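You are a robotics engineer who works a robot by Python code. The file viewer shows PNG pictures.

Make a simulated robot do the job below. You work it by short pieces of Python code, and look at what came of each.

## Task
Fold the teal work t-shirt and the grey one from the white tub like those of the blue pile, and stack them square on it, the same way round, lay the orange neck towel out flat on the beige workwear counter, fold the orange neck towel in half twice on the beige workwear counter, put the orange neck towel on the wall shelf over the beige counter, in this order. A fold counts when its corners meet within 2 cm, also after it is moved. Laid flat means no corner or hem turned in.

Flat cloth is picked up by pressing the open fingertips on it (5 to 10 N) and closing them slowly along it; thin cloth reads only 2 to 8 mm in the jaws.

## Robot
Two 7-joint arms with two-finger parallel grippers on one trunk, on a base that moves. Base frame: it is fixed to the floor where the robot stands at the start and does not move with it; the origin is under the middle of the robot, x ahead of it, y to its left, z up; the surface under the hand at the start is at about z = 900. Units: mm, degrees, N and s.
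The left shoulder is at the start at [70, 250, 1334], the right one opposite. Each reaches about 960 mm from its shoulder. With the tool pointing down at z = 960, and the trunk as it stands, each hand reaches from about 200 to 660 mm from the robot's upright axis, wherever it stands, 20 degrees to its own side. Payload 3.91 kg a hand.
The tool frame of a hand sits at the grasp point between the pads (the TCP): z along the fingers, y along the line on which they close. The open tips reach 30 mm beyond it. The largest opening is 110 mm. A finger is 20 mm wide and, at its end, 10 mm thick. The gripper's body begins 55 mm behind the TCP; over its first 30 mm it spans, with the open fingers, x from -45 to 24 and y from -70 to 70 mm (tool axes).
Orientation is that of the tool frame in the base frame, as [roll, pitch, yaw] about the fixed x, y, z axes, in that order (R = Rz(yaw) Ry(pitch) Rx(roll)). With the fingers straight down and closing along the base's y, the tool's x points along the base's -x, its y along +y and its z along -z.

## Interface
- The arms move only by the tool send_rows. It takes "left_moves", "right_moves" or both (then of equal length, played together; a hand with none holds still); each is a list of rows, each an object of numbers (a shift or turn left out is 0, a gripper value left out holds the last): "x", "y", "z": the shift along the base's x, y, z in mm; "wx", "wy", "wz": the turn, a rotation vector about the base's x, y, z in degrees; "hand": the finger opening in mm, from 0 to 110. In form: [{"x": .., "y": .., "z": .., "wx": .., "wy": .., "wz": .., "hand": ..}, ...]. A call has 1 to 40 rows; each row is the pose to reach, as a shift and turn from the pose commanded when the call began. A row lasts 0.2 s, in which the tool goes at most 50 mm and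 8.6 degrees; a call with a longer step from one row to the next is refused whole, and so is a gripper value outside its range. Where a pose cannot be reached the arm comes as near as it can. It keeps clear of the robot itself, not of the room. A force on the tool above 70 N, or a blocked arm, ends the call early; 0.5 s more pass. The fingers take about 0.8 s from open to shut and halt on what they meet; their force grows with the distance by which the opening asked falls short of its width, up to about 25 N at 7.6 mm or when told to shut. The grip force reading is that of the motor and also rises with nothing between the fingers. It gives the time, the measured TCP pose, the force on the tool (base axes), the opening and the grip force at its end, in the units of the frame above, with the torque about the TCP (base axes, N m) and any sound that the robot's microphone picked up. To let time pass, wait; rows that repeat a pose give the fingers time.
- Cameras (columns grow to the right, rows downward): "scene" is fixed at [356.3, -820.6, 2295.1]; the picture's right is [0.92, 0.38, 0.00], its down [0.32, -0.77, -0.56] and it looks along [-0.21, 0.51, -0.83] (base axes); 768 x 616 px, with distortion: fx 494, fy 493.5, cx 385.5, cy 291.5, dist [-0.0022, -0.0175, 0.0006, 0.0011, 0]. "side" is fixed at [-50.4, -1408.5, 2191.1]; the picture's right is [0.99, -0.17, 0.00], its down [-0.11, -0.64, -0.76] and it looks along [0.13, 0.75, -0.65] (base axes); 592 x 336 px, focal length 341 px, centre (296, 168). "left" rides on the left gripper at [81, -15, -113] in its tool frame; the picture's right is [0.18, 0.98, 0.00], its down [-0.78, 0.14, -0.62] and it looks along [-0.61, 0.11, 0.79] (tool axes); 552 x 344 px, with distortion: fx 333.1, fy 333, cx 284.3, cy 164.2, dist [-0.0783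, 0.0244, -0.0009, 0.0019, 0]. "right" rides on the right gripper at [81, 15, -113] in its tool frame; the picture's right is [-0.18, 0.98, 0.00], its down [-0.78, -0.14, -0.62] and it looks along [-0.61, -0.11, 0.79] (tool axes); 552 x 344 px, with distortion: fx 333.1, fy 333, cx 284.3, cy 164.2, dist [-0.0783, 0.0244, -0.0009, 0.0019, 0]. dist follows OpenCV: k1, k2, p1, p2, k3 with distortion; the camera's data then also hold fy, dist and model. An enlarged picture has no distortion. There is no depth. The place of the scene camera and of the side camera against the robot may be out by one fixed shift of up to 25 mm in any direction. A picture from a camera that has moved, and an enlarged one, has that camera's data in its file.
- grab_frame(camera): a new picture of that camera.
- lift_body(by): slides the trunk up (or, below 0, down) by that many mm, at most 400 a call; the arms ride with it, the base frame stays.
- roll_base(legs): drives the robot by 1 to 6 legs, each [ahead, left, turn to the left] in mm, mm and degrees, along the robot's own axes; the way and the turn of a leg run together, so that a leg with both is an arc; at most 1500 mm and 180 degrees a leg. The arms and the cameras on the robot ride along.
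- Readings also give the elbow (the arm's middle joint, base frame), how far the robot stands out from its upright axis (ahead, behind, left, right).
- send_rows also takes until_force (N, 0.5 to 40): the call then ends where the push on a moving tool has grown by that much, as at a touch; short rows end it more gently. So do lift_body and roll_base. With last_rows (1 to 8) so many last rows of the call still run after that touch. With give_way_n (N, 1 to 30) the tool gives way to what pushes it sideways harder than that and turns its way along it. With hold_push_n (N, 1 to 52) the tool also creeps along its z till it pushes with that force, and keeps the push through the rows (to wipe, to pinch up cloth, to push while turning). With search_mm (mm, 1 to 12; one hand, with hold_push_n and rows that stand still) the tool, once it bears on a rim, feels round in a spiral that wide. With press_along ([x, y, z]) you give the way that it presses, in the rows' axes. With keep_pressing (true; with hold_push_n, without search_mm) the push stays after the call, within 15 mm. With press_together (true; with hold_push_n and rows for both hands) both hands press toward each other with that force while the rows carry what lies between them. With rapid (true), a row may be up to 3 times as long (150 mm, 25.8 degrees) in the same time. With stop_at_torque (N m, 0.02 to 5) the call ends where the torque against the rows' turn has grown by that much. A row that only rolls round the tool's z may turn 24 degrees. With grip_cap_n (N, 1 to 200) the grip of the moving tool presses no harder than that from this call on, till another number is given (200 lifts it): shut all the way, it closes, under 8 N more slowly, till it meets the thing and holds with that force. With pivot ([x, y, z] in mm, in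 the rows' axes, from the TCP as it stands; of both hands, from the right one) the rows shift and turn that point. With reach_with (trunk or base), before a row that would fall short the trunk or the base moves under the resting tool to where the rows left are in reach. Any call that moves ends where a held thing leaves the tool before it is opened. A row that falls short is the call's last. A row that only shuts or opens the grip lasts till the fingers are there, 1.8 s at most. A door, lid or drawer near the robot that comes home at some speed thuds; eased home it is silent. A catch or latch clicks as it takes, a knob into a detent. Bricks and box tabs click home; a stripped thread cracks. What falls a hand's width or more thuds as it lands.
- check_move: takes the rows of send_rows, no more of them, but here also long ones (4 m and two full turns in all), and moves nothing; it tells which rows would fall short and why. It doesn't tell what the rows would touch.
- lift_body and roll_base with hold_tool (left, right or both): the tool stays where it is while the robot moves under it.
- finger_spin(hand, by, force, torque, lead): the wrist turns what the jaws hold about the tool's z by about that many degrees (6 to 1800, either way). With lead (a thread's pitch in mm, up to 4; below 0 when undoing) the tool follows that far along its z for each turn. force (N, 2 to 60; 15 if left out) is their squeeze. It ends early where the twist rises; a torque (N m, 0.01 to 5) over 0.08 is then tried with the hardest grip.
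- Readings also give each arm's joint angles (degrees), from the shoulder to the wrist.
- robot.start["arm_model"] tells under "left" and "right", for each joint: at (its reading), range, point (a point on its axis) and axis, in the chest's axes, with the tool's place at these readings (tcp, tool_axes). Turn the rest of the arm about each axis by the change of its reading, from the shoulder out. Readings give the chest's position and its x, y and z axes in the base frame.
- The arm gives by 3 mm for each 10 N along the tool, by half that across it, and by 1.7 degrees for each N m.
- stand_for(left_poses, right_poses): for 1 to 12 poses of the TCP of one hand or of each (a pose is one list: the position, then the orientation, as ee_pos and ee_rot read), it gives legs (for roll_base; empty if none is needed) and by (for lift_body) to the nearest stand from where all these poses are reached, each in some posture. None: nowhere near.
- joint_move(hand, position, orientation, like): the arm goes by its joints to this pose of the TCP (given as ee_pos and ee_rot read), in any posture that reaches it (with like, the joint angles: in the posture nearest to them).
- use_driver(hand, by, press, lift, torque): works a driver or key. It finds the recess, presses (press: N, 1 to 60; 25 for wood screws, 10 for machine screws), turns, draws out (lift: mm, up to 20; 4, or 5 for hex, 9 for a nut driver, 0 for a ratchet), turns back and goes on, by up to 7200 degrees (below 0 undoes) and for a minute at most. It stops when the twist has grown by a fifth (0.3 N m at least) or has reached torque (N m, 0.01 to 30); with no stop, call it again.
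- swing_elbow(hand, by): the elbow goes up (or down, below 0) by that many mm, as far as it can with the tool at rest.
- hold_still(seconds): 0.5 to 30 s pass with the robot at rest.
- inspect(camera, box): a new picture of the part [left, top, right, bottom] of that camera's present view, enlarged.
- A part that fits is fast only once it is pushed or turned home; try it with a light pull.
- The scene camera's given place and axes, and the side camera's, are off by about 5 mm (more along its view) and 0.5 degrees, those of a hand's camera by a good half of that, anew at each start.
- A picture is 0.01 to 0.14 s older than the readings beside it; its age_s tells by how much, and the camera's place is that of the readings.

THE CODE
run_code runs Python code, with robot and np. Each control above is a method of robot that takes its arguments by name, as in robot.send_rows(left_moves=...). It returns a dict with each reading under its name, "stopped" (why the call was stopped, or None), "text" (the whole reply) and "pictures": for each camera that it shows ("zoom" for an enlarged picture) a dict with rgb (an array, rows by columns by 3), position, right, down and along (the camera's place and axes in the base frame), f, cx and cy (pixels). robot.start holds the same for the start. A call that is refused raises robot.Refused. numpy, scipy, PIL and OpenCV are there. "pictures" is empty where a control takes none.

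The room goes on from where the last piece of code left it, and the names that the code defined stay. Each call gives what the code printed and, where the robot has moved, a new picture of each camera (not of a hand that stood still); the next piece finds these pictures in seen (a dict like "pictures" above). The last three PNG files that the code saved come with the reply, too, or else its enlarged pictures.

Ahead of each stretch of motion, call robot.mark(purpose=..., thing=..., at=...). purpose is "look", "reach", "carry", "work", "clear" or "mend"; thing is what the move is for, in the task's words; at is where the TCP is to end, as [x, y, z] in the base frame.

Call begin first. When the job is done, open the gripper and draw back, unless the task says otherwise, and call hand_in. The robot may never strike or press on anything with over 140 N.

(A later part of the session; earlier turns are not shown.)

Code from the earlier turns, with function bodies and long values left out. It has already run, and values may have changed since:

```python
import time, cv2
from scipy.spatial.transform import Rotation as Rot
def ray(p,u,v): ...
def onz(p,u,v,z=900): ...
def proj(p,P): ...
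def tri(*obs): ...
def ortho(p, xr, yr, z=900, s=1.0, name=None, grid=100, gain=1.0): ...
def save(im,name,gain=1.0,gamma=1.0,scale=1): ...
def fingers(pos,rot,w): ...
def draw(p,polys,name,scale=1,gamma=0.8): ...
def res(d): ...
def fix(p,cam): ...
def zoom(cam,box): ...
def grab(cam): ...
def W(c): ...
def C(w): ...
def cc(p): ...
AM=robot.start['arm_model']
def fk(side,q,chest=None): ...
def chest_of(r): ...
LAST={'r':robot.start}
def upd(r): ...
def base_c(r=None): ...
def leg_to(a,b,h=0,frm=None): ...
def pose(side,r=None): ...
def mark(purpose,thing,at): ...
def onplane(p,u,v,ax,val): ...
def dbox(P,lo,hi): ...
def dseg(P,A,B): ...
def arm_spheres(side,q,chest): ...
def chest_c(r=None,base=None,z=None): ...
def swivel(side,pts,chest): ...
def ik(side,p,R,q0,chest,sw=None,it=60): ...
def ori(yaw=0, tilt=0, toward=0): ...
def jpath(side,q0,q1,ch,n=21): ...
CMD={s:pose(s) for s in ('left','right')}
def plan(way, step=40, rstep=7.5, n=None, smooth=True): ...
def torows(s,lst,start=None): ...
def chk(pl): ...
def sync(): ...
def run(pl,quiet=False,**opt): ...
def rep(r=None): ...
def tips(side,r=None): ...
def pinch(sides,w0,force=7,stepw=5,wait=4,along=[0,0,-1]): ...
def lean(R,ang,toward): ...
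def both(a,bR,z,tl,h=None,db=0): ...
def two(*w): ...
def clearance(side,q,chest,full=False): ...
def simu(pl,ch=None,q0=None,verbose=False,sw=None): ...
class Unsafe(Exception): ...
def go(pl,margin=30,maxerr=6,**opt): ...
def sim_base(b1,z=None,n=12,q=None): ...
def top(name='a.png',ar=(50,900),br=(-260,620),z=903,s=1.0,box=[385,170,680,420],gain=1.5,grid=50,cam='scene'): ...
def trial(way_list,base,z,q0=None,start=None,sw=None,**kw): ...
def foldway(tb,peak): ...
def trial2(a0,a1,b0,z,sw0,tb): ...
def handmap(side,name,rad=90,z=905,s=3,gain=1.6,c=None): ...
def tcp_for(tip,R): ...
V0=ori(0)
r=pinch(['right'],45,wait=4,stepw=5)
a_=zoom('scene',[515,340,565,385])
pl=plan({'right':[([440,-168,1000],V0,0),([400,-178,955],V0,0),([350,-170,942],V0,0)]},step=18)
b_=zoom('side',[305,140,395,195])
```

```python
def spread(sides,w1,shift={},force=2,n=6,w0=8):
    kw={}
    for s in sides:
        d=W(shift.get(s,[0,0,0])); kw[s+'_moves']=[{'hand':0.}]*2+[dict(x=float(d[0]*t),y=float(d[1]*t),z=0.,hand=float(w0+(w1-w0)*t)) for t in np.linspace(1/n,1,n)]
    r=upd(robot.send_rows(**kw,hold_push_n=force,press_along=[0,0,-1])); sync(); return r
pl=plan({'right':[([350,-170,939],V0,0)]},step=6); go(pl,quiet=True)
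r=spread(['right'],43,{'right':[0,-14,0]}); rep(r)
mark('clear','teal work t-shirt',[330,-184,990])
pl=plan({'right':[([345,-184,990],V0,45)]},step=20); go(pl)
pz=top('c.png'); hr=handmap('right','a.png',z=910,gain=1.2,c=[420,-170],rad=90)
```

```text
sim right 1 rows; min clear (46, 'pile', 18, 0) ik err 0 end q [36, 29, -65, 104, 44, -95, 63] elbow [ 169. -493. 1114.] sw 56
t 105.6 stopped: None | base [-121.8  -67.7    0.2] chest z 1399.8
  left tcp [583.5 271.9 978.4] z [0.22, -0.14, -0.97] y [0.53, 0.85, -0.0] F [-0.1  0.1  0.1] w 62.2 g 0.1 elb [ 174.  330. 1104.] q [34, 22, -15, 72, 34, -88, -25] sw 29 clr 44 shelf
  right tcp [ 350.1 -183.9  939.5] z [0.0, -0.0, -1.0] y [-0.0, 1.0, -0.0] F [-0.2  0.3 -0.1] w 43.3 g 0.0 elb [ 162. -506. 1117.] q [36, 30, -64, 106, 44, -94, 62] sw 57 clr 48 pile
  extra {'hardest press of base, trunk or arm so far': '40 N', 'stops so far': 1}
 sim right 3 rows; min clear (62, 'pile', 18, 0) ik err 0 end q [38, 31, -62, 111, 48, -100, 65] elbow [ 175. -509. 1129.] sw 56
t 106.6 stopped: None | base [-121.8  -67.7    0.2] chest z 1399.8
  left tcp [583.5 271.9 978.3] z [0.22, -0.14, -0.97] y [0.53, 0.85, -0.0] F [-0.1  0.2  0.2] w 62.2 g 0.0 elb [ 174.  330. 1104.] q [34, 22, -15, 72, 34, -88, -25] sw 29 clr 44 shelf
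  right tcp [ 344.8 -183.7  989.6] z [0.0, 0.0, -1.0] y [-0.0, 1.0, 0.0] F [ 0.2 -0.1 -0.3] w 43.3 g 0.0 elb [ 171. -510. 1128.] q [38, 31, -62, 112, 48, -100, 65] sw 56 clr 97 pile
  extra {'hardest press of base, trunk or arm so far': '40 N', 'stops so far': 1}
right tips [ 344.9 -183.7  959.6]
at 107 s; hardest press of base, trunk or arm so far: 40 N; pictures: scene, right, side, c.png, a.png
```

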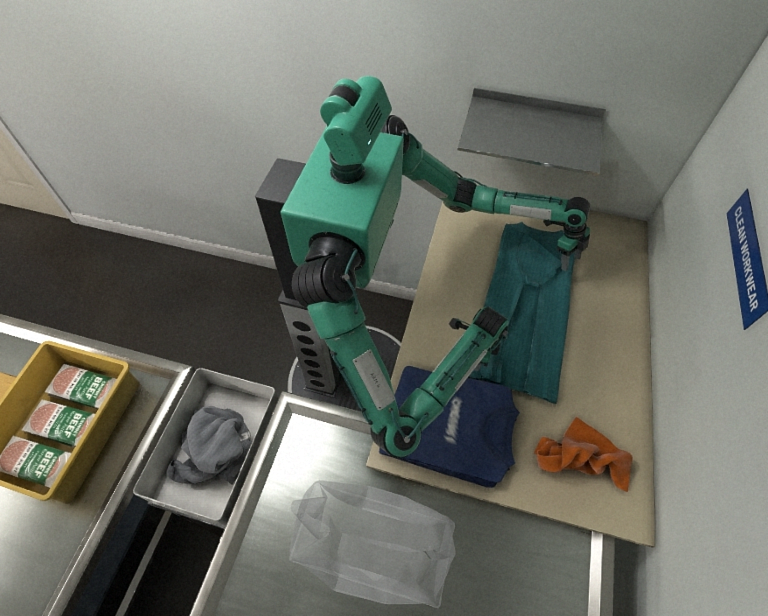

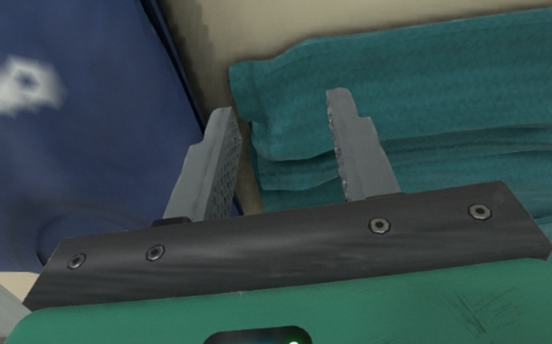

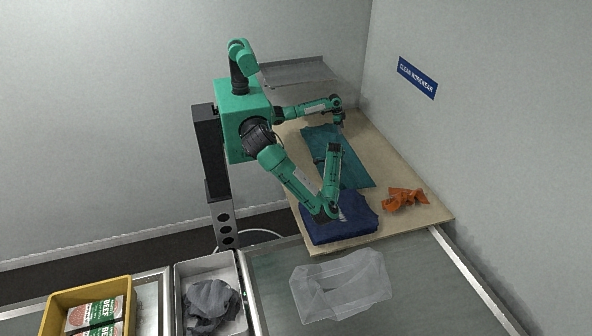

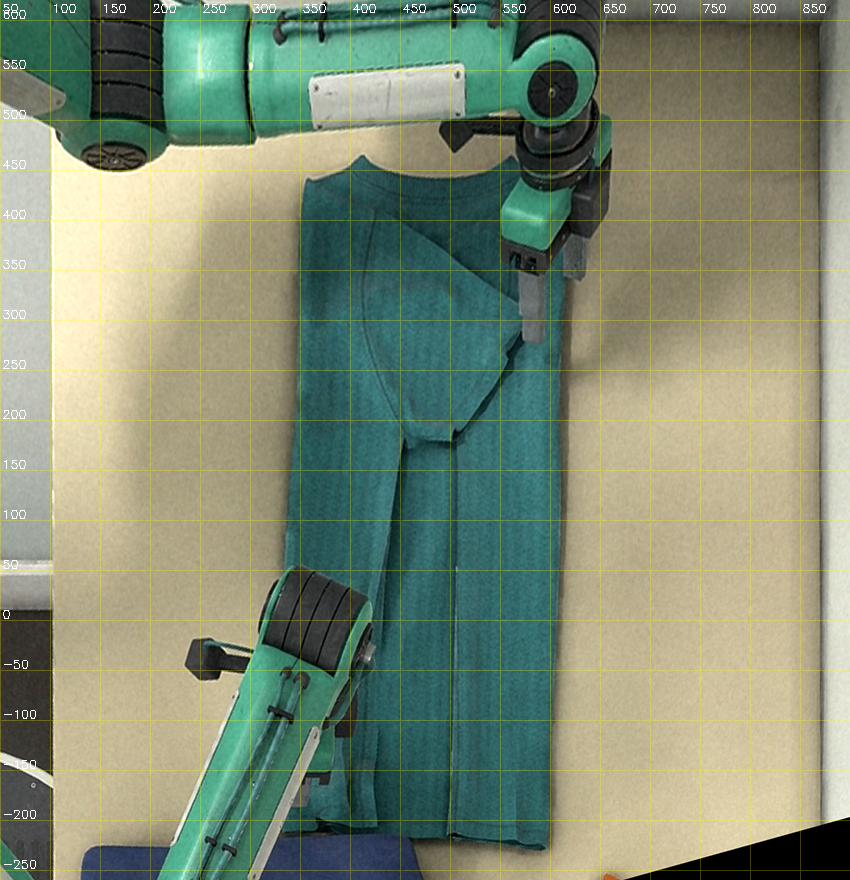

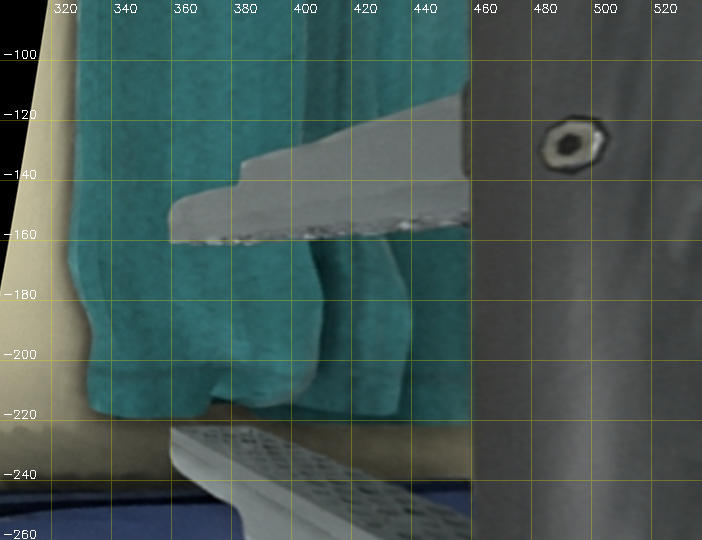

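```python
V180=ori(179.5)
def H2way(pn,pf,en,ef,peak=250,endlean=15):
    out={'left':[],'right':[]}
    for s,p,e,R in (('left',pn,en,V0),('right',pf,ef,V180)):
        p=np.array(p,float);e=np.array(e,float)
        for u,h,tl in ((0.06,0.28,8),(0.22,0.72,25),(0.5,1.0,40),(0.78,0.72,42),(0.94,0.3,28),(1.0,0.0,endlean)):
            Rk=lean(R,tl,90); tip=np.r_[p+(e-p)*u,908+(14*u)+peak*h]; out[s].append((tcp_for(tip,Rk),Rk,0))
    return out
wA={'left':[([450,100,1000],ori(-15),45),([366,-181,955],V0,45)],'right':[([480,-190,1000],ori(90),45),([564,-190,955],V180,45)]}
wB=H2way([366,-181],[564,-190],[388,350],[586,342])
for base,z in (([-70,20,30],1350),([-70,20,30],1400),([-50,30,25],1380),([-40,20,35],1400)):
    print(base,z); trial([wA,wB],base,z)
```

```text
[-70, 20, 30] 1350
 sim left 27 rows; min clear (-99, 'lwall', 17, 0) ik err 236 end q [46, -22, -90, 61, 46, -96, 66] elbow [ 174.  255. 1097.] sw 53
 sim right 27 rows; min clear (76, 'pile', 17, 26) ik err 0 end q [32, 79, -56, 106, 73, -70, -123] elbow [ 360. -470. 1277.] sw 98
 sim left 19 rows; min clear (-62, 'shelf', 7, 18) ik err 235 end q [84, 14, -115, 91, 73, -76, 54] elbow [ 161.  536. 1298.] sw 105
 sim right 19 rows; min clear (73, 'counter', 17, 18) ik err 0 end q [61, 14, -68, 61, 64, -73, -109] elbow [ 454.  -60. 1164.] sw 64
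[-70, 20, 30] 1400
 sim left 27 rows; min clear (-99, 'lwall', 17, 0) ik err 241 end q [39, -22, -90, 56, 40, -92, 62] elbow [ 148.  241. 1120.] sw 48
 sim right 27 rows; min clear (76, 'pile', 17, 26) ik err 0 end q [32, 76, -62, 102, 71, -65, -123] elbow [ 366. -459. 1307.] sw 100
 sim left 19 rows; min clear (-51, 'shelf', 7, 18) ik err 236 end q [78, 13, -115, 87, 68, -74, 53] elbow [ 160.  526. 1311.] sw 104
 sim right 19 rows; min clear (73, 'counter', 17, 18) ik err 0 end q [59, 12, -71, 55, 64, -67, -111] elbow [ 443.  -50. 1201.] sw 66
[-50, 30, 25] 1380
 sim left 26 rows; min clear (-69, 'lwall', 17, 0) ik err 183 end q [43, -22, -90, 62, 43, -93, 69] elbow [ 203.  238. 1115.] sw 50
 sim right 26 rows; min clear (76, 'pile', 17, 25) ik err 0 end q [37, 72, -63, 104, 69, -70, -123] elbow [ 358. -469. 1275.] sw 95
 sim left 19 rows; min clear (-43, 'shelf', 7, 18) ik err 181 end q [82, 20, -118, 97, 69, -74, 61] elbow [ 199.  553. 1319.] sw 107
 sim right 19 rows; min clear (73, 'counter', 17, 18) ik err 0 end q [60, 8, -73, 57, 64, -69, -110] elbow [ 451.  -56. 1187.] sw 66
[-40, 20, 35] 1400
 sim left 28 rows; min clear (-134, 'lwall', 17, 0) ik err 253 end q [31, -22, -90, 60, 31, -96, 59] elbow [ 120.  232. 1087.] sw 37
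 sim right 28 rows; min clear (75, 'pile', 17, 26) ik err 0 end q [21, 85, -59, 109, 71, -56, -116] elbow [ 410. -454. 1355.] sw 112
 sim left 19 rows; min clear (-53, 'shelf', 7, 4) ik err 253 end q [78, 10, -116, 88, 68, -74, 53] elbow [ 161.  528. 1310.] sw 103
 sim right 19 rows; min clear (73, 'counter', 17, 18) ik err 0 end q [54, 21, -67, 68, 59, -70, -104] elbow [ 486.  -69. 1181.] sw 64
at 107 s; hardest press of base, trunk or arm so far: 40 N; pictures: none, as the robot has not moved
```

```python
def sub(way,i,j): return {s:w[i:j] for s,w in way.items()}
def trialH2(a0,b0,b1,z,h=0):
    wA={'left':[([450,50,990],ori(-15),45),([366,-181,955],V0,45)],'right':[([490,-190,1000],ori(90),45),([564,-190,955],V180,45)]}
    wB=H2way([366,-181],[564,-190],[388,350],[586,342],peak=220,endlean=25)
    q=trial([wA,sub(wB,0,2)],[a0,b0,h],z)
    print('   roll',[min(clearance(s,q[s],chest_c(base=[a0,b,h],z=z)) for b in np.linspace(b0,b1,6)) for s in q], fk('left',q['left'],chest_c(base=[a0,b1,h],z=z))[0])
    trial([sub(wB,3,6)],[a0,b1,h],z,q0=q)
for a in ((-70,-70,150,1400),(-50,-80,170,1370),(-100,-70,180,1370)):
    print(a); trialH2(*a)
```

```text
(-70, -70, 150, 1400)
 sim left 24 rows; min clear (31, 'shelf', 4, 0) ik err 2 end q [21, -9, -50, 90, 11, -110, 54] elbow [ 153.  103. 1039.] sw 12
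 sim right 24 rows; min clear (76, 'pile', 17, 23) ik err 0 end q [63, 24, -86, 75, 68, -77, -127] elbow [ 333. -465. 1235.] sw 81
 sim left 5 rows; min clear (55, 'shelf', 7, 4) ik err 8 end q [73, 8, -92, 101, 74, -114, 95] elbow [ 380.  213. 1281.] sw 80
 sim right 5 rows; min clear (100, 'pile', 17, 0) ik err 0 end q [66, 23, -73, 83, 82, -73, -126] elbow [ 344. -460. 1254.] sw 71
   roll [(-62.0, 'shelf', 7), (174.78921621991995, 'shelf', 18)] [ 370.8  143.1 1096.6]
 sim left 8 rows; min clear (-62, 'shelf', 7, 7) ik err 0 end q [73, 30, -114, 105, 63, -89, 85] elbow [ 337.  583. 1290.] sw 100
 sim right 8 rows; min clear (60, 'counter', 17, 7) ik err 0 end q [60, -9, -79, 40, 78, -59, -137] elbow [ 341.  -14. 1211.] sw 65
(-50, -80, 170, 1370)
 sim left 24 rows; min clear (54, 'counter', 7, 7) ik err 1 end q [29, -2, -60, 96, 26, -111, 67] elbow [ 221.  139. 1026.] sw 26
 sim right 24 rows; min clear (74, 'pile', 18, 0) ik err 0 end q [65, 26, -85, 82, 68, -80, -122] elbow [ 352. -486. 1214.] sw 80
 sim left 5 rows; min clear (56, 'shelf', 7, 4) ik err 0 end q [77, 9, -93, 107, 80, -114, 99] elbow [ 406.  212. 1278.] sw 83
 sim right 5 rows; min clear (100, 'pile', 17, 0) ik err 0 end q [67, 24, -72, 88, 82, -75, -121] elbow [ 366. -474. 1232.] sw 70
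   roll [(-62.0, 'shelf', 7), (147.9538630774413, 'shelf', 18)] [ 370.8  173.1 1096.6]
 sim left 8 rows; min clear (-62, 'shelf', 7, 6) ik err 0 end q [77, 28, -115, 110, 67, -91, 90] elbow [ 370.  591. 1281.] sw 101
 sim right 8 rows; min clear (60, 'counter', 17, 7) ik err 0 end q [61, -2, -79, 55, 75, -62, -128] elbow [ 369.  -46. 1179.] sw 66
(-100, -70, 180, 1370)
 sim left 24 rows; min clear (58, 'shelf', 4, 0) ik err 1 end q [30, -7, -53, 88, 21, -110, 58] elbow [ 175.  116. 1033.] sw 21
 sim right 24 rows; min clear (74, 'pile', 18, 0) ik err 0 end q [66, 22, -83, 71, 69, -80, -130] elbow [ 313. -453. 1216.] sw 80
 sim left 5 rows; min clear (55, 'shelf', 7, 4) ik err 1 end q [77, 8, -91, 98, 77, -114, 91] elbow [ 357.  213. 1280.] sw 82
 sim right 5 rows; min clear (100, 'pile', 17, 0) ik err 0 end q [68, 21, -70, 77, 83, -77, -129] elbow [ 325. -443. 1236.] sw 69
   roll [(-62.0, 'shelf', 7), (147.95387135619367, 'shelf', 18)] [ 370.8  173.1 1096.6]
 sim left 8 rows; min clear (-62, 'shelf', 7, 6) ik err 0 end q [77, 26, -113, 102, 68, -90, 83] elbow [ 327.  586. 1280.] sw 100
 sim right 8 rows; min clear (60, 'counter', 17, 7) ik err 0 end q [63, -7, -76, 40, 79, -63, -140] elbow [ 322.   -1. 1195.] sw 64
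at 107 s; hardest press of base, trunk or arm so far: 40 N; pictures: none, as the robot has not moved
```

```python
def H2pts(pn,pf,en,ef,prof):
    out={'left':[],'right':[]}
    for s,p,e,R in (('left',pn,en,V0),('right',pf,ef,V180)):
        p=np.array(p,float);e=np.array(e,float)
        for u,h,tl in prof:
            Rk=lean(R,tl,90)
            if s=='left': Rk=lean(Rk,12*min(1,h/100),0)
            out[s].append((tcp_for(np.r_[p+(e-p)*u,908+h],Rk),Rk,0))
    return out
PROF1=((0.06,65,-5),(0.2,150,-10)); PROF2=((0.84,135,22),(0.95,65,22),(1.0,18,15))
def trialH2(a0,b0,b1,z,h=0,sw=None):
    wA={'left':[([470,50,990],ori(-15),45),([366,-181,955],V0,45)],'right':[([490,-190,1000],ori(90),45),([564,-190,955],V180,45)]}
    A=([366,-181],[564,-190],[388,350],[586,342])
    q=trial([wA,H2pts(*A,PROF1)],[a0,b0,h],z)
    print('   roll',[min(clearance(s,q[s],chest_c(base=[a0,b,h],z=z)) for b in np.linspace(b0,b1,6)) for s in q], fk('left',q['left'],chest_c(base=[a0,b1,h],z=z))[0])
    trial([H2pts(*A,PROF2)],[a0,b1,h],z,q0=q)
for a in ((-70,-70,150,1400),(-70,-70,110,1400),(-80,-70,130,1440)):
    print(a); trialH2(*a)
```

```text
(-70, -70, 150, 1400)
 sim left 24 rows; min clear (31, 'shelf', 4, 0) ik err 2 end q [20, -10, -48, 90, 9, -110, 52] elbow [ 144.   95. 1037.] sw 9
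 sim right 24 rows; min clear (76, 'pile', 17, 23) ik err 0 end q [63, 24, -86, 75, 68, -77, -127] elbow [ 333. -465. 1235.] sw 81
 sim left 5 rows; min clear (61, 'counter', 7, 2) ik err 4 end q [27, 10, -48, 121, 27, -114, 61] elbow [ 191.  232. 1053.] sw 27
 sim right 5 rows; min clear (104, 'pile', 17, 0) ik err 0 end q [75, 9, -86, 73, 71, -96, -117] elbow [ 384. -366. 1299.] sw 80
   roll [(12.451395755285382, 'shelf', 3), (100.44103091566694, 'shelf', 14)] [ 364.4  150.1 1087. ]
 sim left 8 rows; min clear (-107, 'lwall', 7, 7) ik err 0 end q [55, 39, -89, 110, 51, -94, 75] elbow [ 264.  637. 1215.] sw 81
 sim right 8 rows; min clear (75, 'shelf', 14, 6) ik err 0 end q [63, -15, -80, 33, 72, -66, -133] elbow [ 339.   24. 1229.] sw 66
(-70, -70, 110, 1400)
 sim left 24 rows; min clear (31, 'shelf', 4, 0) ik err 2 end q [20, -10, -48, 90, 9, -110, 52] elbow [ 144.   95. 1037.] sw 9
 sim right 24 rows; min clear (76, 'pile', 17, 23) ik err 0 end q [63, 24, -86, 75, 68, -77, -127] elbow [ 333. -465. 1235.] sw 81
 sim left 5 rows; min clear (61, 'counter', 7, 2) ik err 4 end q [27, 10, -48, 121, 27, -114, 61] elbow [ 191.  232. 1053.] sw 27
 sim right 5 rows; min clear (104, 'pile', 17, 0) ik err 0 end q [75, 9, -86, 73, 71, -96, -117] elbow [ 384. -366. 1299.] sw 80
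   roll [(12.451395755285382, 'shelf', 3), (140.44103091566694, 'shelf', 14)] [ 364.4  110.1 1087. ]
 sim left 8 rows; min clear (-96, 'lwall', 7, 7) ik err 0 end q [52, 44, -86, 111, 49, -93, 70] elbow [ 237.  626. 1218.] sw 81
 sim right 8 rows; min clear (66, 'counter', 17, 7) ik err 72 end q [65, -22, -81, 16, 76, -64, -140] elbow [ 328.   29. 1247.] sw 68
(-80, -70, 130, 1440)
 sim left 24 rows; min clear (14, 'shelf', 5, 0) ik err 0 end q [14, -15, -40, 84, -2, -104, 42] elbow [  96.   62. 1073.] sw -3
 sim right 24 rows; min clear (75, 'pile', 17, 22) ik err 0 end q [62, 21, -88, 68, 68, -73, -130] elbow [ 324. -447. 1261.] sw 82
 sim left 5 rows; min clear (91, 'counter', 7, 4) ik err 0 end q [11, -5, -33, 117, 4, -113, 35] elbow [  79.  136. 1053.] sw 2
 sim right 5 rows; min clear (104, 'pile', 17, 0) ik err 0 end q [73, 8, -88, 68, 70, -92, -119] elbow [ 371. -355. 1325.] sw 81
   roll [(61.873165880058025, 'shelf', 4), (120.44157857142437, 'shelf', 14)] [ 364.3  130.4 1086.9]
 sim left 8 rows; min clear (52, 'shelf', 4, 0) ik err 45 end q [2, -10, -5, 105, -25, -105, -2] elbow [  21.  312. 1047.] sw -12
 sim right 8 rows; min clear (68, 'counter', 17, 7) ik err 77 end q [62, -22, -81, 11, 77, -60, -145] elbow [ 312.   49. 1273.] sw 67
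at 107 s; hardest press of base, trunk or arm so far: 40 N; pictures: none, as the robot has not moved
```

```python
def H2abs(pts,an=(366,388),af=(564,586),dbf=-9):
    out={'left':[],'right':[]}
    for s,aa,R,d in (('left',an,V0,0),('right',af,V180,dbf)):
        for u,b,h,tl in pts:
            Rk=lean(R,tl,90)
            if s=='left': Rk=lean(Rk,15*min(1,h/120),0)
            out[s].append((tcp_for([aa[0]+(aa[1]-aa[0])*u,b+d,908+h],Rk),Rk,0))
    return out
def trialH2(a0,b0,b1,z,H=215,bt=-130,be=170,h=0):
    wA={'left':[([470,50,990],ori(-15),45),([366,-181,955],V0,45)],'right':[([490,-190,1000],ori(90),45),([564,-190,955],V180,45)]}
    q={s:LAST['r'][s+'_joint angles'] for s in CMD}
    for s in q:
        pp,RR=fk(s,q[s],chest_c(base=[a0,b0,h]))[:2]; q[s]=ik(s,pp,RR,q[s],chest_c(base=[a0,b0,h],z=z))[0]
    q=trial([wA,H2abs(((0,-175,80,-5),(0.1,bt,H,-10)))],[a0,b0,h],z,q0=q)
    print('   roll',[min(clearance(s,q[s],chest_c(base=[a0,b,h],z=z)) for b in np.linspace(b0,b1,6)) for s in q], fk('left',q['left'],chest_c(base=[a0,b1,h],z=z))[0])
    trial([H2abs(((0.6,be-70,130,0),(0.8,be-20,65,5),(0.8,be,18,5)))],[a0,b1,h],z,q0=q)
for a in ((-70,-70,60,1400),(-60,-70,60,1440),(-100,-70,100,1400)):
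    print(a); trialH2(*a)
```

```text
(-70, -70, 60, 1400)
 sim left 24 rows; min clear (31, 'shelf', 4, 0) ik err 2 end q [20, -10, -48, 90, 9, -110, 52] elbow [ 144.   95. 1037.] sw 9
 sim right 24 rows; min clear (76, 'pile', 17, 23) ik err 0 end q [63, 24, -86, 75, 68, -77, -127] elbow [ 333. -465. 1235.] sw 81
 sim left 6 rows; min clear (68, 'counter', 7, 1) ik err 7 end q [45, 8, -61, 120, 39, -114, 79] elbow [ 289.  216. 1127.] sw 42
 sim right 6 rows; min clear (108, 'pile', 17, 0) ik err 0 end q [80, 18, -83, 81, 75, -101, -117] elbow [ 380. -421. 1332.] sw 81
   roll [(-30.52016249618437, 'shelf', 3), (185.9337212335987, 'fwall', 19)] [ 360.6    5.1 1151.6]
 sim left 7 rows; min clear (-27, 'shelf', 3, 0) ik err 0 end q [35, 28, -65, 109, 40, -101, 66] elbow [ 214.  483. 1110.] sw 54
 sim right 7 rows; min clear (86, 'counter', 17, 6) ik err 0 end q [64, -4, -85, 49, 69, -74, -126] elbow [ 357. -141. 1228.] sw 73
(-60, -70, 60, 1440)
 sim left 24 rows; min clear (20, 'shelf', 5, 0) ik err 0 end q [11, -15, -41, 87, -4, -105, 42] elbow [  99.   64. 1068.] sw -4
 sim right 24 rows; min clear (76, 'pile', 17, 23) ik err 0 end q [62, 23, -89, 73, 67, -73, -126] elbow [ 339. -460. 1262.] sw 83
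 sim left 6 rows; min clear (97, 'counter', 7, 1) ik err 25 end q [5, -22, -34, 120, -19, -114, 22] elbow [  59.   20. 1077.] sw -16
 sim right 6 rows; min clear (108, 'pile', 17, 0) ik err 0 end q [78, 18, -87, 82, 74, -97, -116] elbow [ 386. -424. 1358.] sw 83
   roll [(90.40266557804944, 'shelf', 2), (185.9336622171826, 'fwall', 19)] [ 372.7    9.8 1147.6]
 sim left 7 rows; min clear (80, 'shelf', 3, 6) ik err 0 end q [1, -7, -19, 106, -12, -108, 15] elbow [  34.  256. 1044.] sw -8
 sim right 7 rows; min clear (86, 'counter', 17, 6) ik err 0 end q [62, -5, -87, 46, 69, -70, -127] elbow [ 358. -134. 1253.] sw 74
(-100, -70, 100, 1400)
 sim left 24 rows; min clear (42, 'shelf', 4, 0) ik err 1 end q [19, -15, -41, 85, 2, -109, 44] elbow [ 108.   65. 1043.] sw 2
 sim right 24 rows; min clear (76, 'pile', 17, 23) ik err 0 end q [64, 21, -85, 68, 69, -77, -131] elbow [ 311. -445. 1236.] sw 81
 sim left 6 rows; min clear (71, 'counter', 7, 1) ik err 20 end q [44, 6, -56, 116, 36, -114, 73] elbow [ 253.  206. 1119.] sw 39
 sim right 6 rows; min clear (108, 'pile', 17, 0) ik err 0 end q [80, 15, -83, 74, 74, -100, -122] elbow [ 354. -405. 1334.] sw 81
   roll [(-21.540917400730272, 'shelf', 4), (185.93448316080526, 'fwall', 19)] [ 360.6   45.1 1151.6]
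 sim left 6 rows; min clear (-16, 'shelf', 4, 0) ik err 0 end q [35, 20, -62, 101, 36, -104, 62] elbow [ 197.  472. 1094.] sw 47
 sim right 6 rows; min clear (86, 'counter', 17, 5) ik err 0 end q [65, -2, -83, 46, 70, -74, -132] elbow [ 331. -117. 1232.] sw 73
at 107 s; hardest press of base, trunk or arm so far: 40 N; pictures: none, as the robot has not moved
```

```python
# faster kinematics
def _rod(ax,a):
    x,y,z=ax;c=np.cos(a);s=np.sin(a);t=1-c
    return np.array([[t*x*x+c,t*x*y-s*z,t*x*z+s*y],[t*x*y+s*z,t*y*y+c,t*y*z-s*x],[t*x*z-s*y,t*y*z+s*x,t*z*z+c]])
_M={s:(np.array(AM[s]['point']),np.array(AM[s]['axis'])/np.linalg.norm(AM[s]['axis'],axis=1)[:,None],np.array(AM[s]['at']),np.array(AM[s]['tcp']),Rot.from_matrix(np.array(AM[s]['tool_axes']).T).as_matrix()) for s in AM}
def fk(side,q,chest=None):
    P,A,at,tc,Rt0=_M[side]; t,R=(np.zeros(3),np.eye(3)) if chest is None else chest; pts=np.empty((7,3));axs=np.empty((7,3)); dq=np.radians(np.asarray(q,float)-at)
    for i in range(7):
        pts[i]=R@P[i]+t; axs[i]=R@A[i]; R=R@_rod(A[i],dq[i]); t=pts[i]-R@P[i]
    return R@tc+t,R@Rt0,pts,axs
def qpath(side,lst,q,ch,sw=None):
    mc=(1e9,);me=0
    for i,(p,R,h) in enumerate(lst):
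        q,e1,e2=ik(side,p,R,q,ch,sw if i==0 else None,it=60 if i==0 else 15); c=clearance(side,q,ch); me=max(me,e1+3*e2)
        if c[0]<mc[0]: mc=(round(c[0]),c[1],c[2],i)
    return q,mc,round(me)
import itertools
t0=time.time(); out=[]
path=H2abs(((0,-181,0,0),(0,-178,80,-5),(0,-160,160,-8),(0,-130,230,-10),(0.2,-60,230,-10),(0.4,0,180,-5),(0.6,70,120,0),(0.8,125,60,0),(0.8,150,18,0)))
for a0,b0,h,z in itertools.product((-80,-40,0),(-95,-60),(0,8,16),(1340,1400)):
    chx=chest_c(base=[a0,b0,h],z=z); qr,cr,er=qpath('right',path['right'],[63,24,-86,75,68,-77,-127],chx)
    if er>3: continue
    for sw in (30,60):
        ql,cl,el=qpath('left',path['left'],[30,-2,-60,96,26,-111,67],chx,sw)
        out.append((min(cl[0],cr[0]),el,(a0,b0,h,z,sw),cl,qr.round().astype(int).tolist(),ql.round().astype(int).tolist()))
out.sort(key=lambda x:-x[0]+2*x[1])
for o in out[:10]: print(o)
print(time.time()-t0)
```

```text
(44, 3, (-80, -60, 16, 1400, 30), (44, 'pile', 18, 0), [65, 1, -84, 47, 68, -77, -116], [36, 22, -60, 100, 41, -97, 44])
(44, 4, (-80, -95, 16, 1400, 30), (44, 'pile', 18, 0), [66, -5, -84, 37, 69, -76, -119], [36, 26, -58, 100, 42, -96, 41])
(44, 5, (-80, -95, 16, 1340, 30), (44, 'pile', 18, 0), [70, -2, -83, 46, 71, -82, -115], [45, 29, -64, 106, 51, -98, 47])
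(44, 7, (-80, -60, 16, 1340, 30), (44, 'pile', 18, 0), [69, 4, -83, 55, 70, -82, -113], [46, 26, -66, 105, 51, -99, 51])
(33, 8, (-80, -95, 8, 1340, 30), (33, 'shelf', 4, 6), [71, -18, -84, 27, 71, -79, -125], [42, 40, -62, 112, 54, -96, 53])
(31, 7, (-40, -95, 16, 1400, 30), (31, 'shelf', 5, 6), [65, -1, -85, 50, 67, -78, -111], [37, 31, -64, 107, 45, -94, 47])
(31, 8, (-40, -95, 16, 1340, 30), (31, 'shelf', 4, 6), [69, 1, -84, 57, 69, -83, -107], [46, 34, -68, 113, 53, -96, 53])
(26, 7, (-80, -60, 8, 1400, 30), (26, 'shelf', 4, 6), [66, -14, -85, 30, 69, -75, -126], [34, 32, -59, 106, 44, -95, 50])
(22, 7, (-40, -60, 16, 1400, 30), (22, 'shelf', 4, 6), [64, 5, -85, 58, 66, -79, -109], [38, 28, -66, 107, 44, -95, 50])
(20, 7, (-80, -60, 8, 1340, 30), (20, 'shelf', 4, 6), [70, -10, -84, 41, 71, -81, -121], [44, 36, -64, 112, 53, -97, 56])
0.9155662059783936
at 107 s; hardest press of base, trunk or arm so far: 40 N; pictures: none, as the robot has not moved
```

```python
mark('reach','teal work t-shirt',[366,-181,940])
pl=plan({'left':[([480,70,990],ori(-15),45),([366,-180,960],V0,45)],'right':[([490,-190,1000],ori(90),45),([564,-188,960],V180,45)]},rstep=8.2)
chk(pl); go(pl)
r=upd(robot.roll_base(legs=[leg_to(-80,-62,16)],hold_tool='both')); sync(); rep(r)
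hl=handmap('left','a.png',z=910,gain=1.5);hr=handmap('right','b.png',z=910,gain=1.2); pz=top('c.png')
```

```text
check: every row is in reach
 sim left 22 rows; min clear (48, 'shelf', 5, 0) ik err 0 end q [21, -16, -39, 83, 1, -109, 42] elbow [ 100.   58. 1050.] sw 1
 sim right 22 rows; min clear (80, 'pile', 17, 21) ik err 0 end q [65, 19, -84, 64, 70, -77, -134] elbow [ 299. -432. 1238.] sw 80
t 112.2 stopped: None | base [-121.8  -67.7    0.2] chest z 1400.4
  left tcp [ 366.1 -179.8  960.3] z [0.0, -0.0, -1.0] y [0.0, 1.0, -0.0] F [0.1 0.5 0.2] w 45.1 g 0.1 elb [ 137.  101. 1057.] q [27, -10, -48, 84, 14, -108, 52] sw 15 clr 68 pile
  right tcp [ 564.1 -188.5  960.4] z [0.0, -0.0, -1.0] y [-0.01, -1.0, 0.0] F [-0.3 -0.2 -0.2] w 43.3 g 0.0 elb [ 296. -434. 1236.] q [64, 20, -83, 65, 68, -78, -133] sw 79 clr 81 pile
  extra {'hardest press of base, trunk or arm so far': '40 N', 'stops so far': 1}
t 112.8 stopped: None | base [-120.   -68.2    0.8] chest z 1400.4
  left tcp [ 366.2 -179.9  960.3] z [0.0, 0.0, -1.0] y [-0.0, 1.0, 0.0] F [ 0.3  0.4 -0.1] w 45.1 g 0.1 elb [ 136.  100. 1057.] q [27, -10, -49, 83, 14, -108, 52] sw 15 clr 68 pile
  right tcp [ 564.8 -187.9  960.3] z [-0.0, -0.0, -1.0] y [-0.01, -1.0, 0.0] F [-0.  -0.3  0.2] w 43.3 g 0.0 elb [ 300. -437. 1236.] q [64, 21, -83, 66, 68, -78, -133] sw 79 clr 81 pile
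  extra {'hardest press of base, trunk or arm so far': '40 N', 'stops so far': 1, 'cut short': 'leg 1'}
left tips [ 366.2 -179.9  930.3]
right tips [ 564.8 -187.9  930.3]
at 113 s; hardest press of base, trunk or arm so far: 40 N; pictures: scene, right, left, side, a.png, b.png, c.png
```

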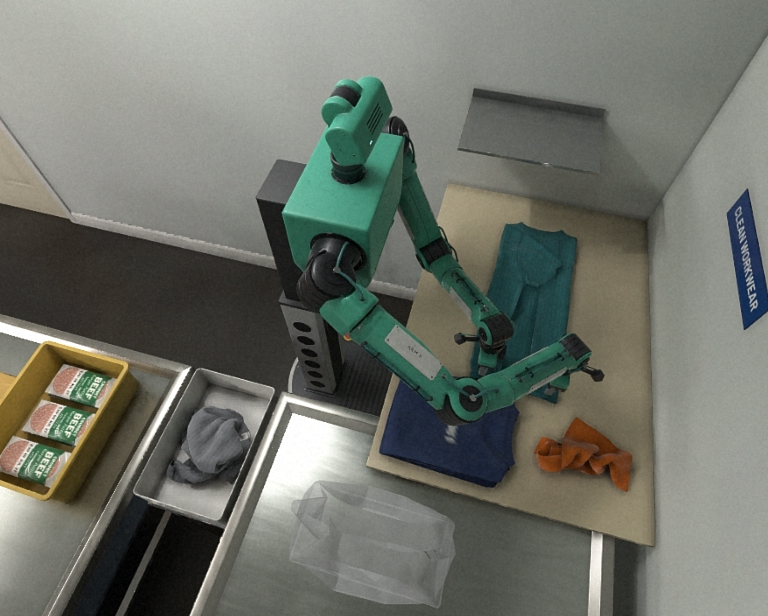

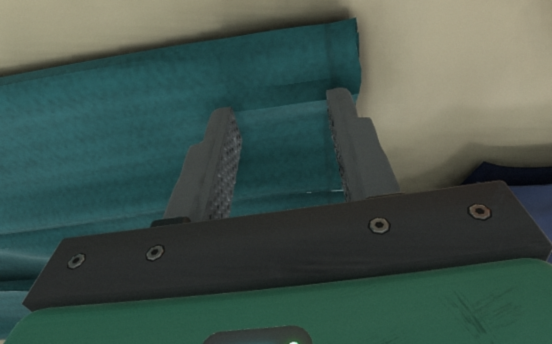

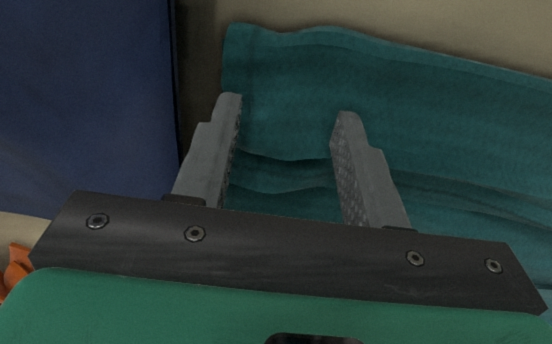

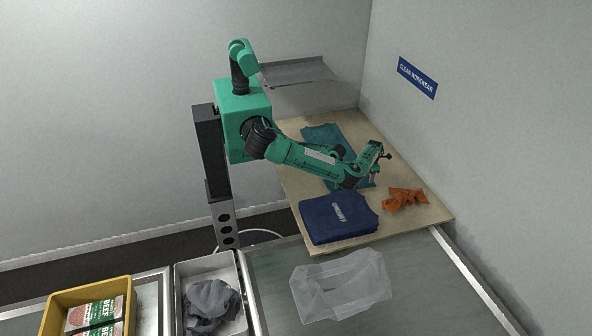

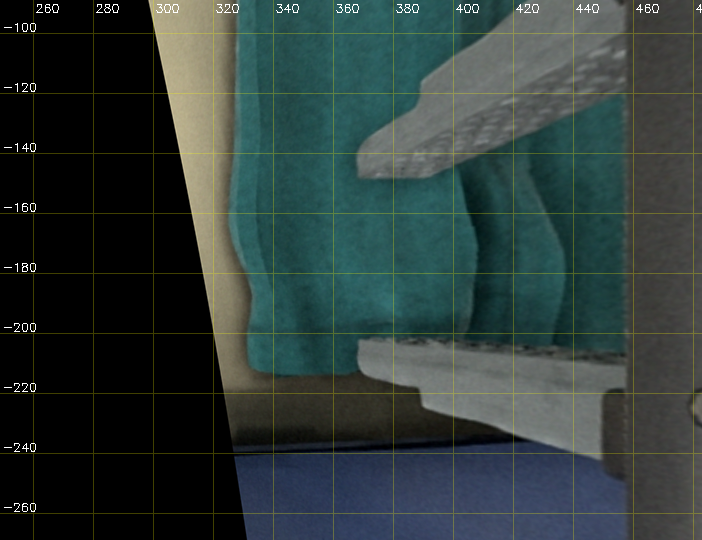

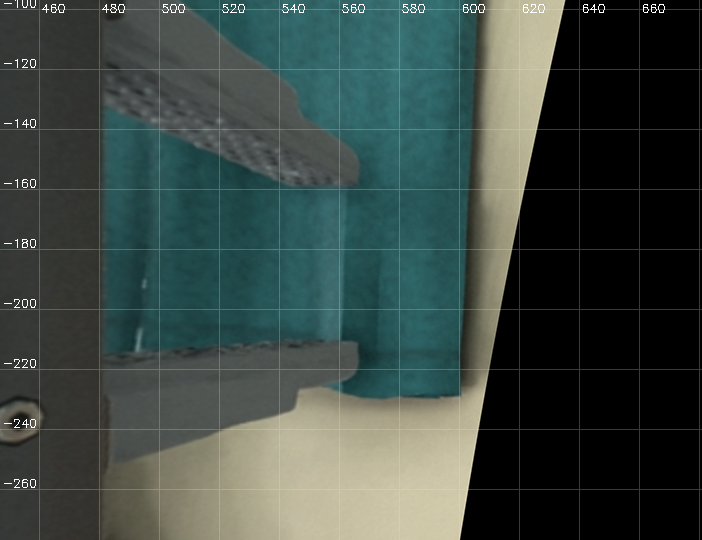

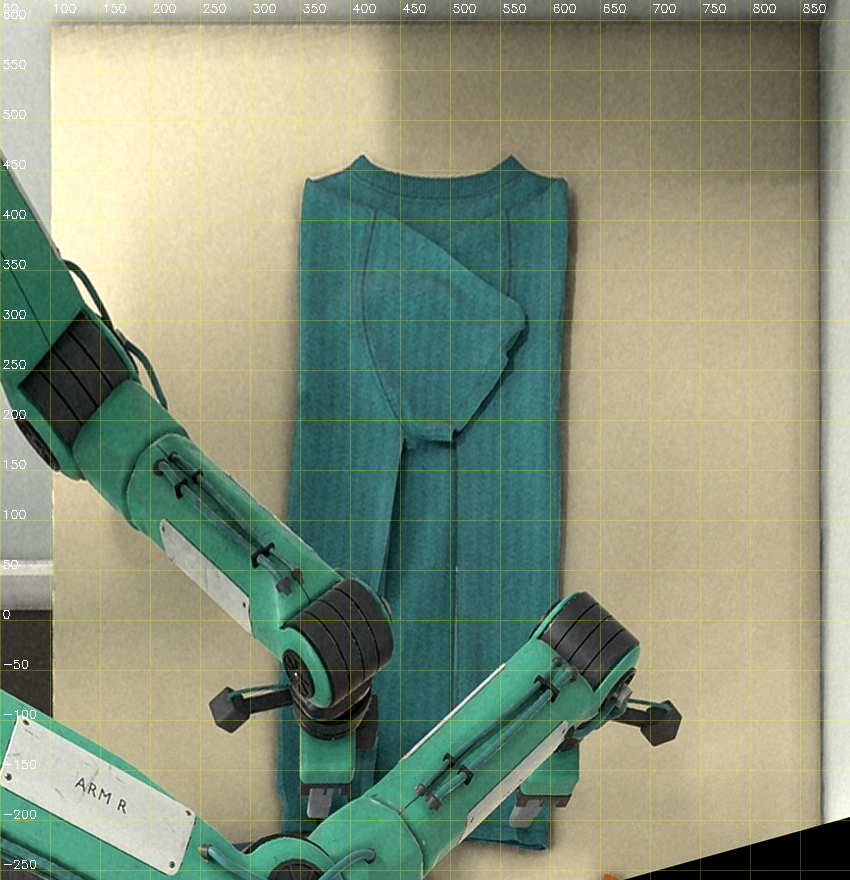

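```python
print([l for l in r['text'].split('\n') if 'short' in l])
pl=plan({'left':[([368,-176,939],V0,45)],'right':[([562,-191,940],V180,45)]},step=8); go(pl,quiet=True)
r=pinch(['left','right'],45,wait=4,stepw=5)
a_=zoom('left',[150,10,430,185]); b_=zoom('right',[150,10,430,185]); save(np.hstack([np.clip(a_['rgb']*1.3,0,255),b_['rgb']]),'a.png',1.1,0.75)
```

```text
['cut short: leg 1']
 sim left 3 rows; min clear (45, 'pile', 18, 2) ik err 0 end q [26, -9, -49, 81, 14, -105, 51] elbow [ 136.  103. 1055.] sw 15
 sim right 3 rows; min clear (62, 'pile', 17, 2) ik err 0 end q [63, 20, -83, 64, 68, -76, -134] elbow [ 298. -432. 1226.] sw 79
t 121.9 stopped: None | base [-120.1  -68.2    0.7] chest z 1400.4
  left tcp [ 367.4 -177.3  934.8] z [0.01, -0.01, -1.0] y [0.0, 1.0, -0.01] F [ 0.8 -0.5  6.7] w 7.0 g 6.3 elb [ 131.  104. 1053.] q [26, -9, -49, 81, 14, -104, 51] sw 15 clr 43 pile
  right tcp [ 561.7 -190.7  936.7] z [0.0, 0.0, -1.0] y [-0.01, -1.0, -0.0] F [-1.4 -0.4  7.3] w 5.5 g 4.7 elb [ 294. -433. 1224.] q [62, 20, -83, 64, 67, -76, -134] sw 79 clr 60 pile
  extra {'left_mean force': [0.5, -0.4, 6.51], 'right_mean force': [-0.44, -0.16, 6.58], 'hardest press of base, trunk or arm so far': '40 N', 'stops so far': 1}
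at 122 s; hardest press of base, trunk or arm so far: 40 N; pictures: scene, right, left, side, a.png
```

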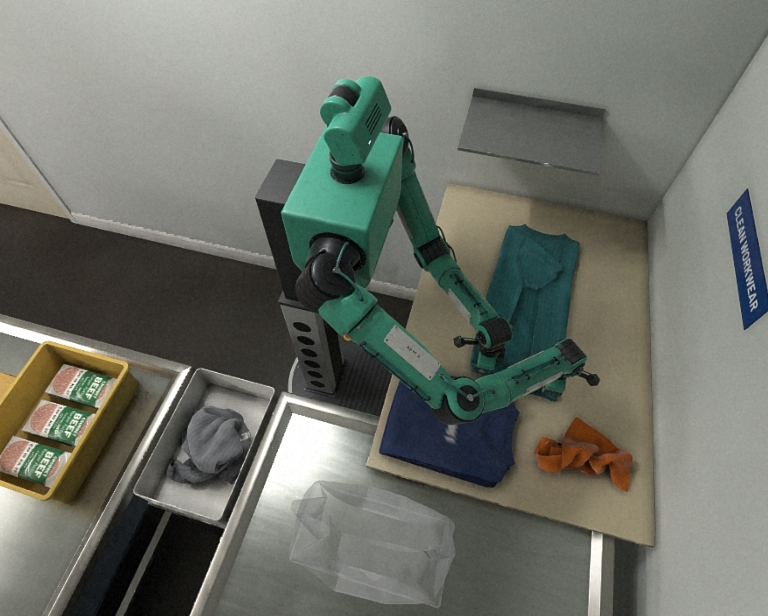

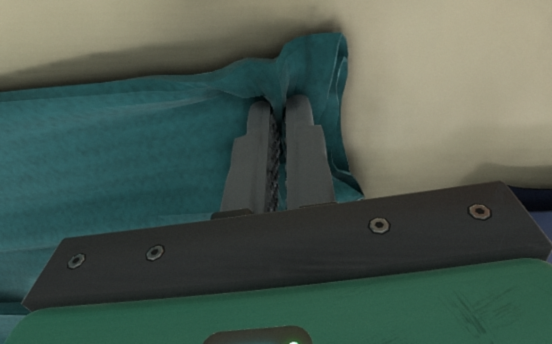

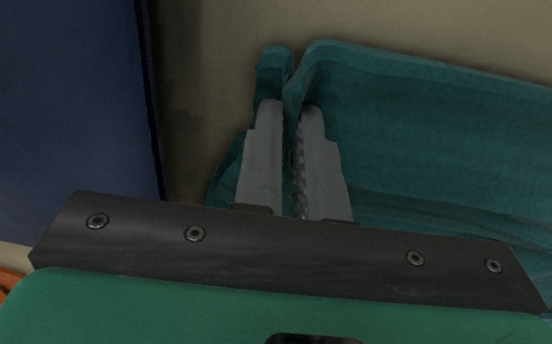

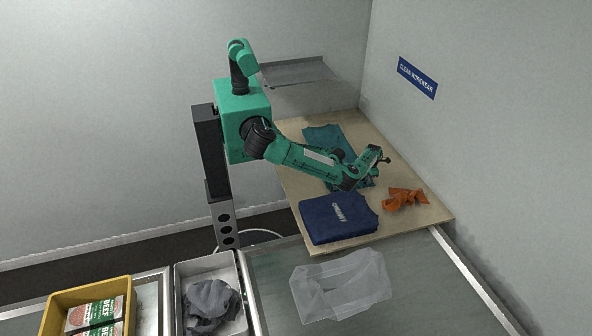

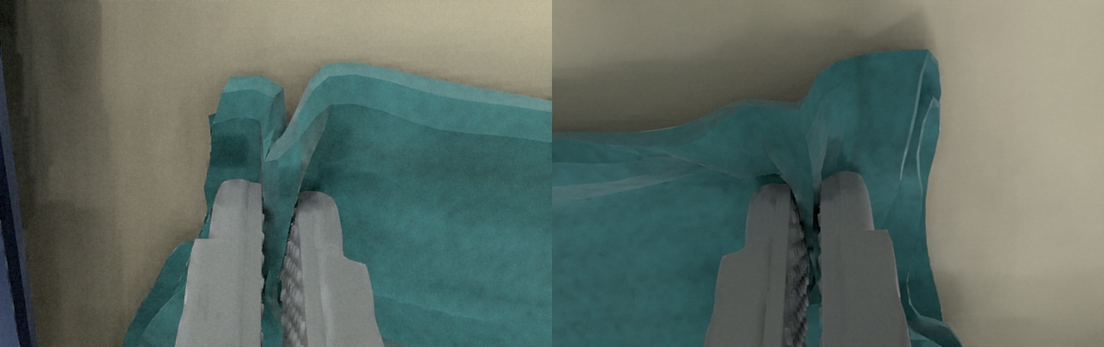

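```python
mark('mend','teal work t-shirt',[583,-191,936])
r=spread(['right'],45,force=4)
pl=plan({'right':[([570,-191,952],V180,45),([583,-191,950],V180,45)]},step=10); go(pl,quiet=True)
hr=handmap('right','b.png',z=910,gain=1.2)
```

```text
sim right 4 rows; min clear (69, 'pile', 17, 0) ik err 0 end q [64, 18, -82, 58, 69, -77, -138] elbow [ 304. -417. 1232.] sw 78
right tips [ 582.3 -191.6  918.5]
at 126 s; hardest press of base, trunk or arm so far: 40 N; pictures: scene, right, side, b.png
```

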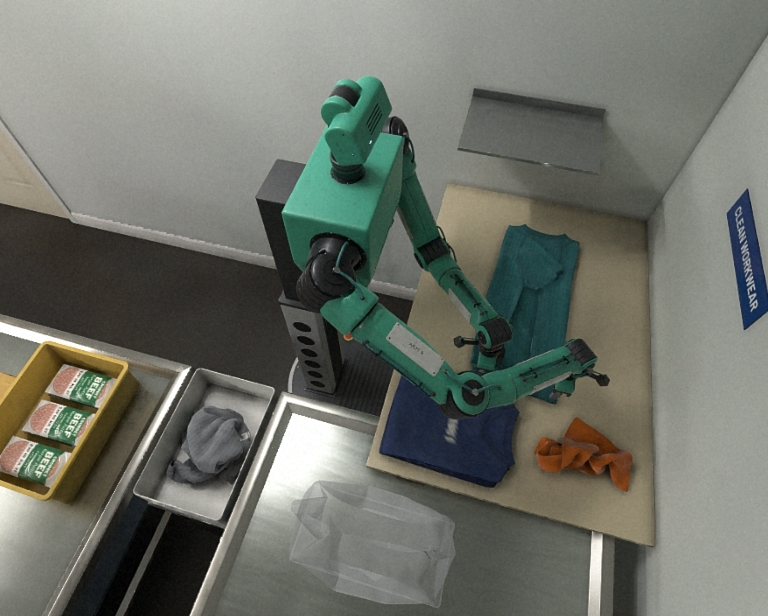

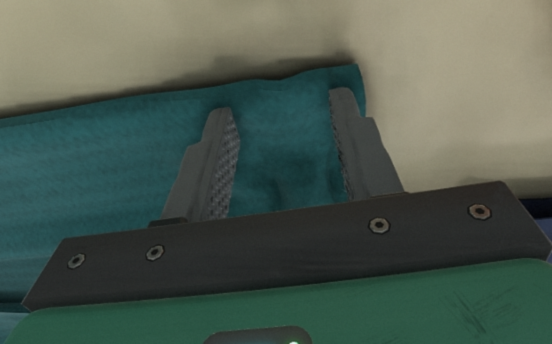

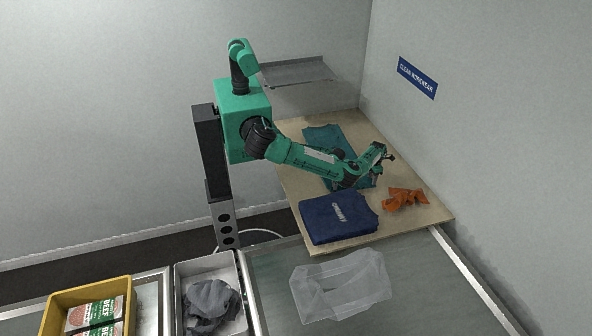

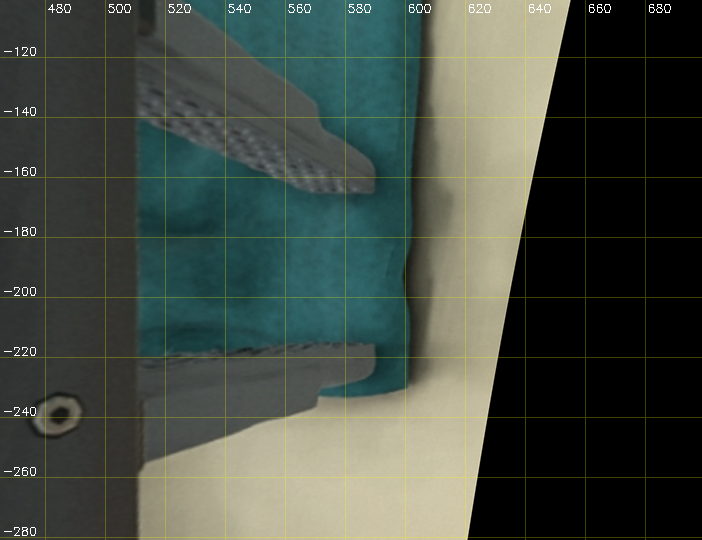

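```python
pl=plan({'right':[([584,-193,939],V180,45)]},step=6); go(pl,quiet=True)
r=pinch(['right'],45,force=9,wait=4,stepw=5)
b_=zoom('right',[150,10,430,185]); save(b_,'a.png',1.1,0.75)
```

```text
sim right 2 rows; min clear (73, 'counter', 18, 1) ik err 0 end q [63, 17, -82, 57, 68, -76, -138] elbow [ 303. -414. 1227.] sw 78
t 131.3 stopped: None | base [-120.1  -68.2    0.7] chest z 1400.5
  left tcp [ 367.5 -177.   934.9] z [0.01, -0.01, -1.0] y [0.0, 1.0, -0.01] F [-0.  -1.   6.1] w 6.7 g 6.7 elb [ 131.  104. 1053.] q [26, -9, -49, 81, 14, -104, 51] sw 15 clr 43 pile
  right tcp [ 584.4 -191.7  936.8] z [0.0, 0.01, -1.0] y [-0.01, -1.0, -0.01] F [0.2 0.4 8.4] w 7.4 g 14.2 elb [ 300. -414. 1226.] q [63, 17, -82, 57, 68, -76, -138] sw 78 clr 72 pile
  extra {'left_mean force': [0.54, -0.87, 6.37], 'right_mean force': [-0.31, 0.19, 8.27], 'hardest press of base, trunk or arm so far': '40 N', 'stops so far': 1}
at 131 s; hardest press of base, trunk or arm so far: 40 N; pictures: scene, right, side, a.png
```

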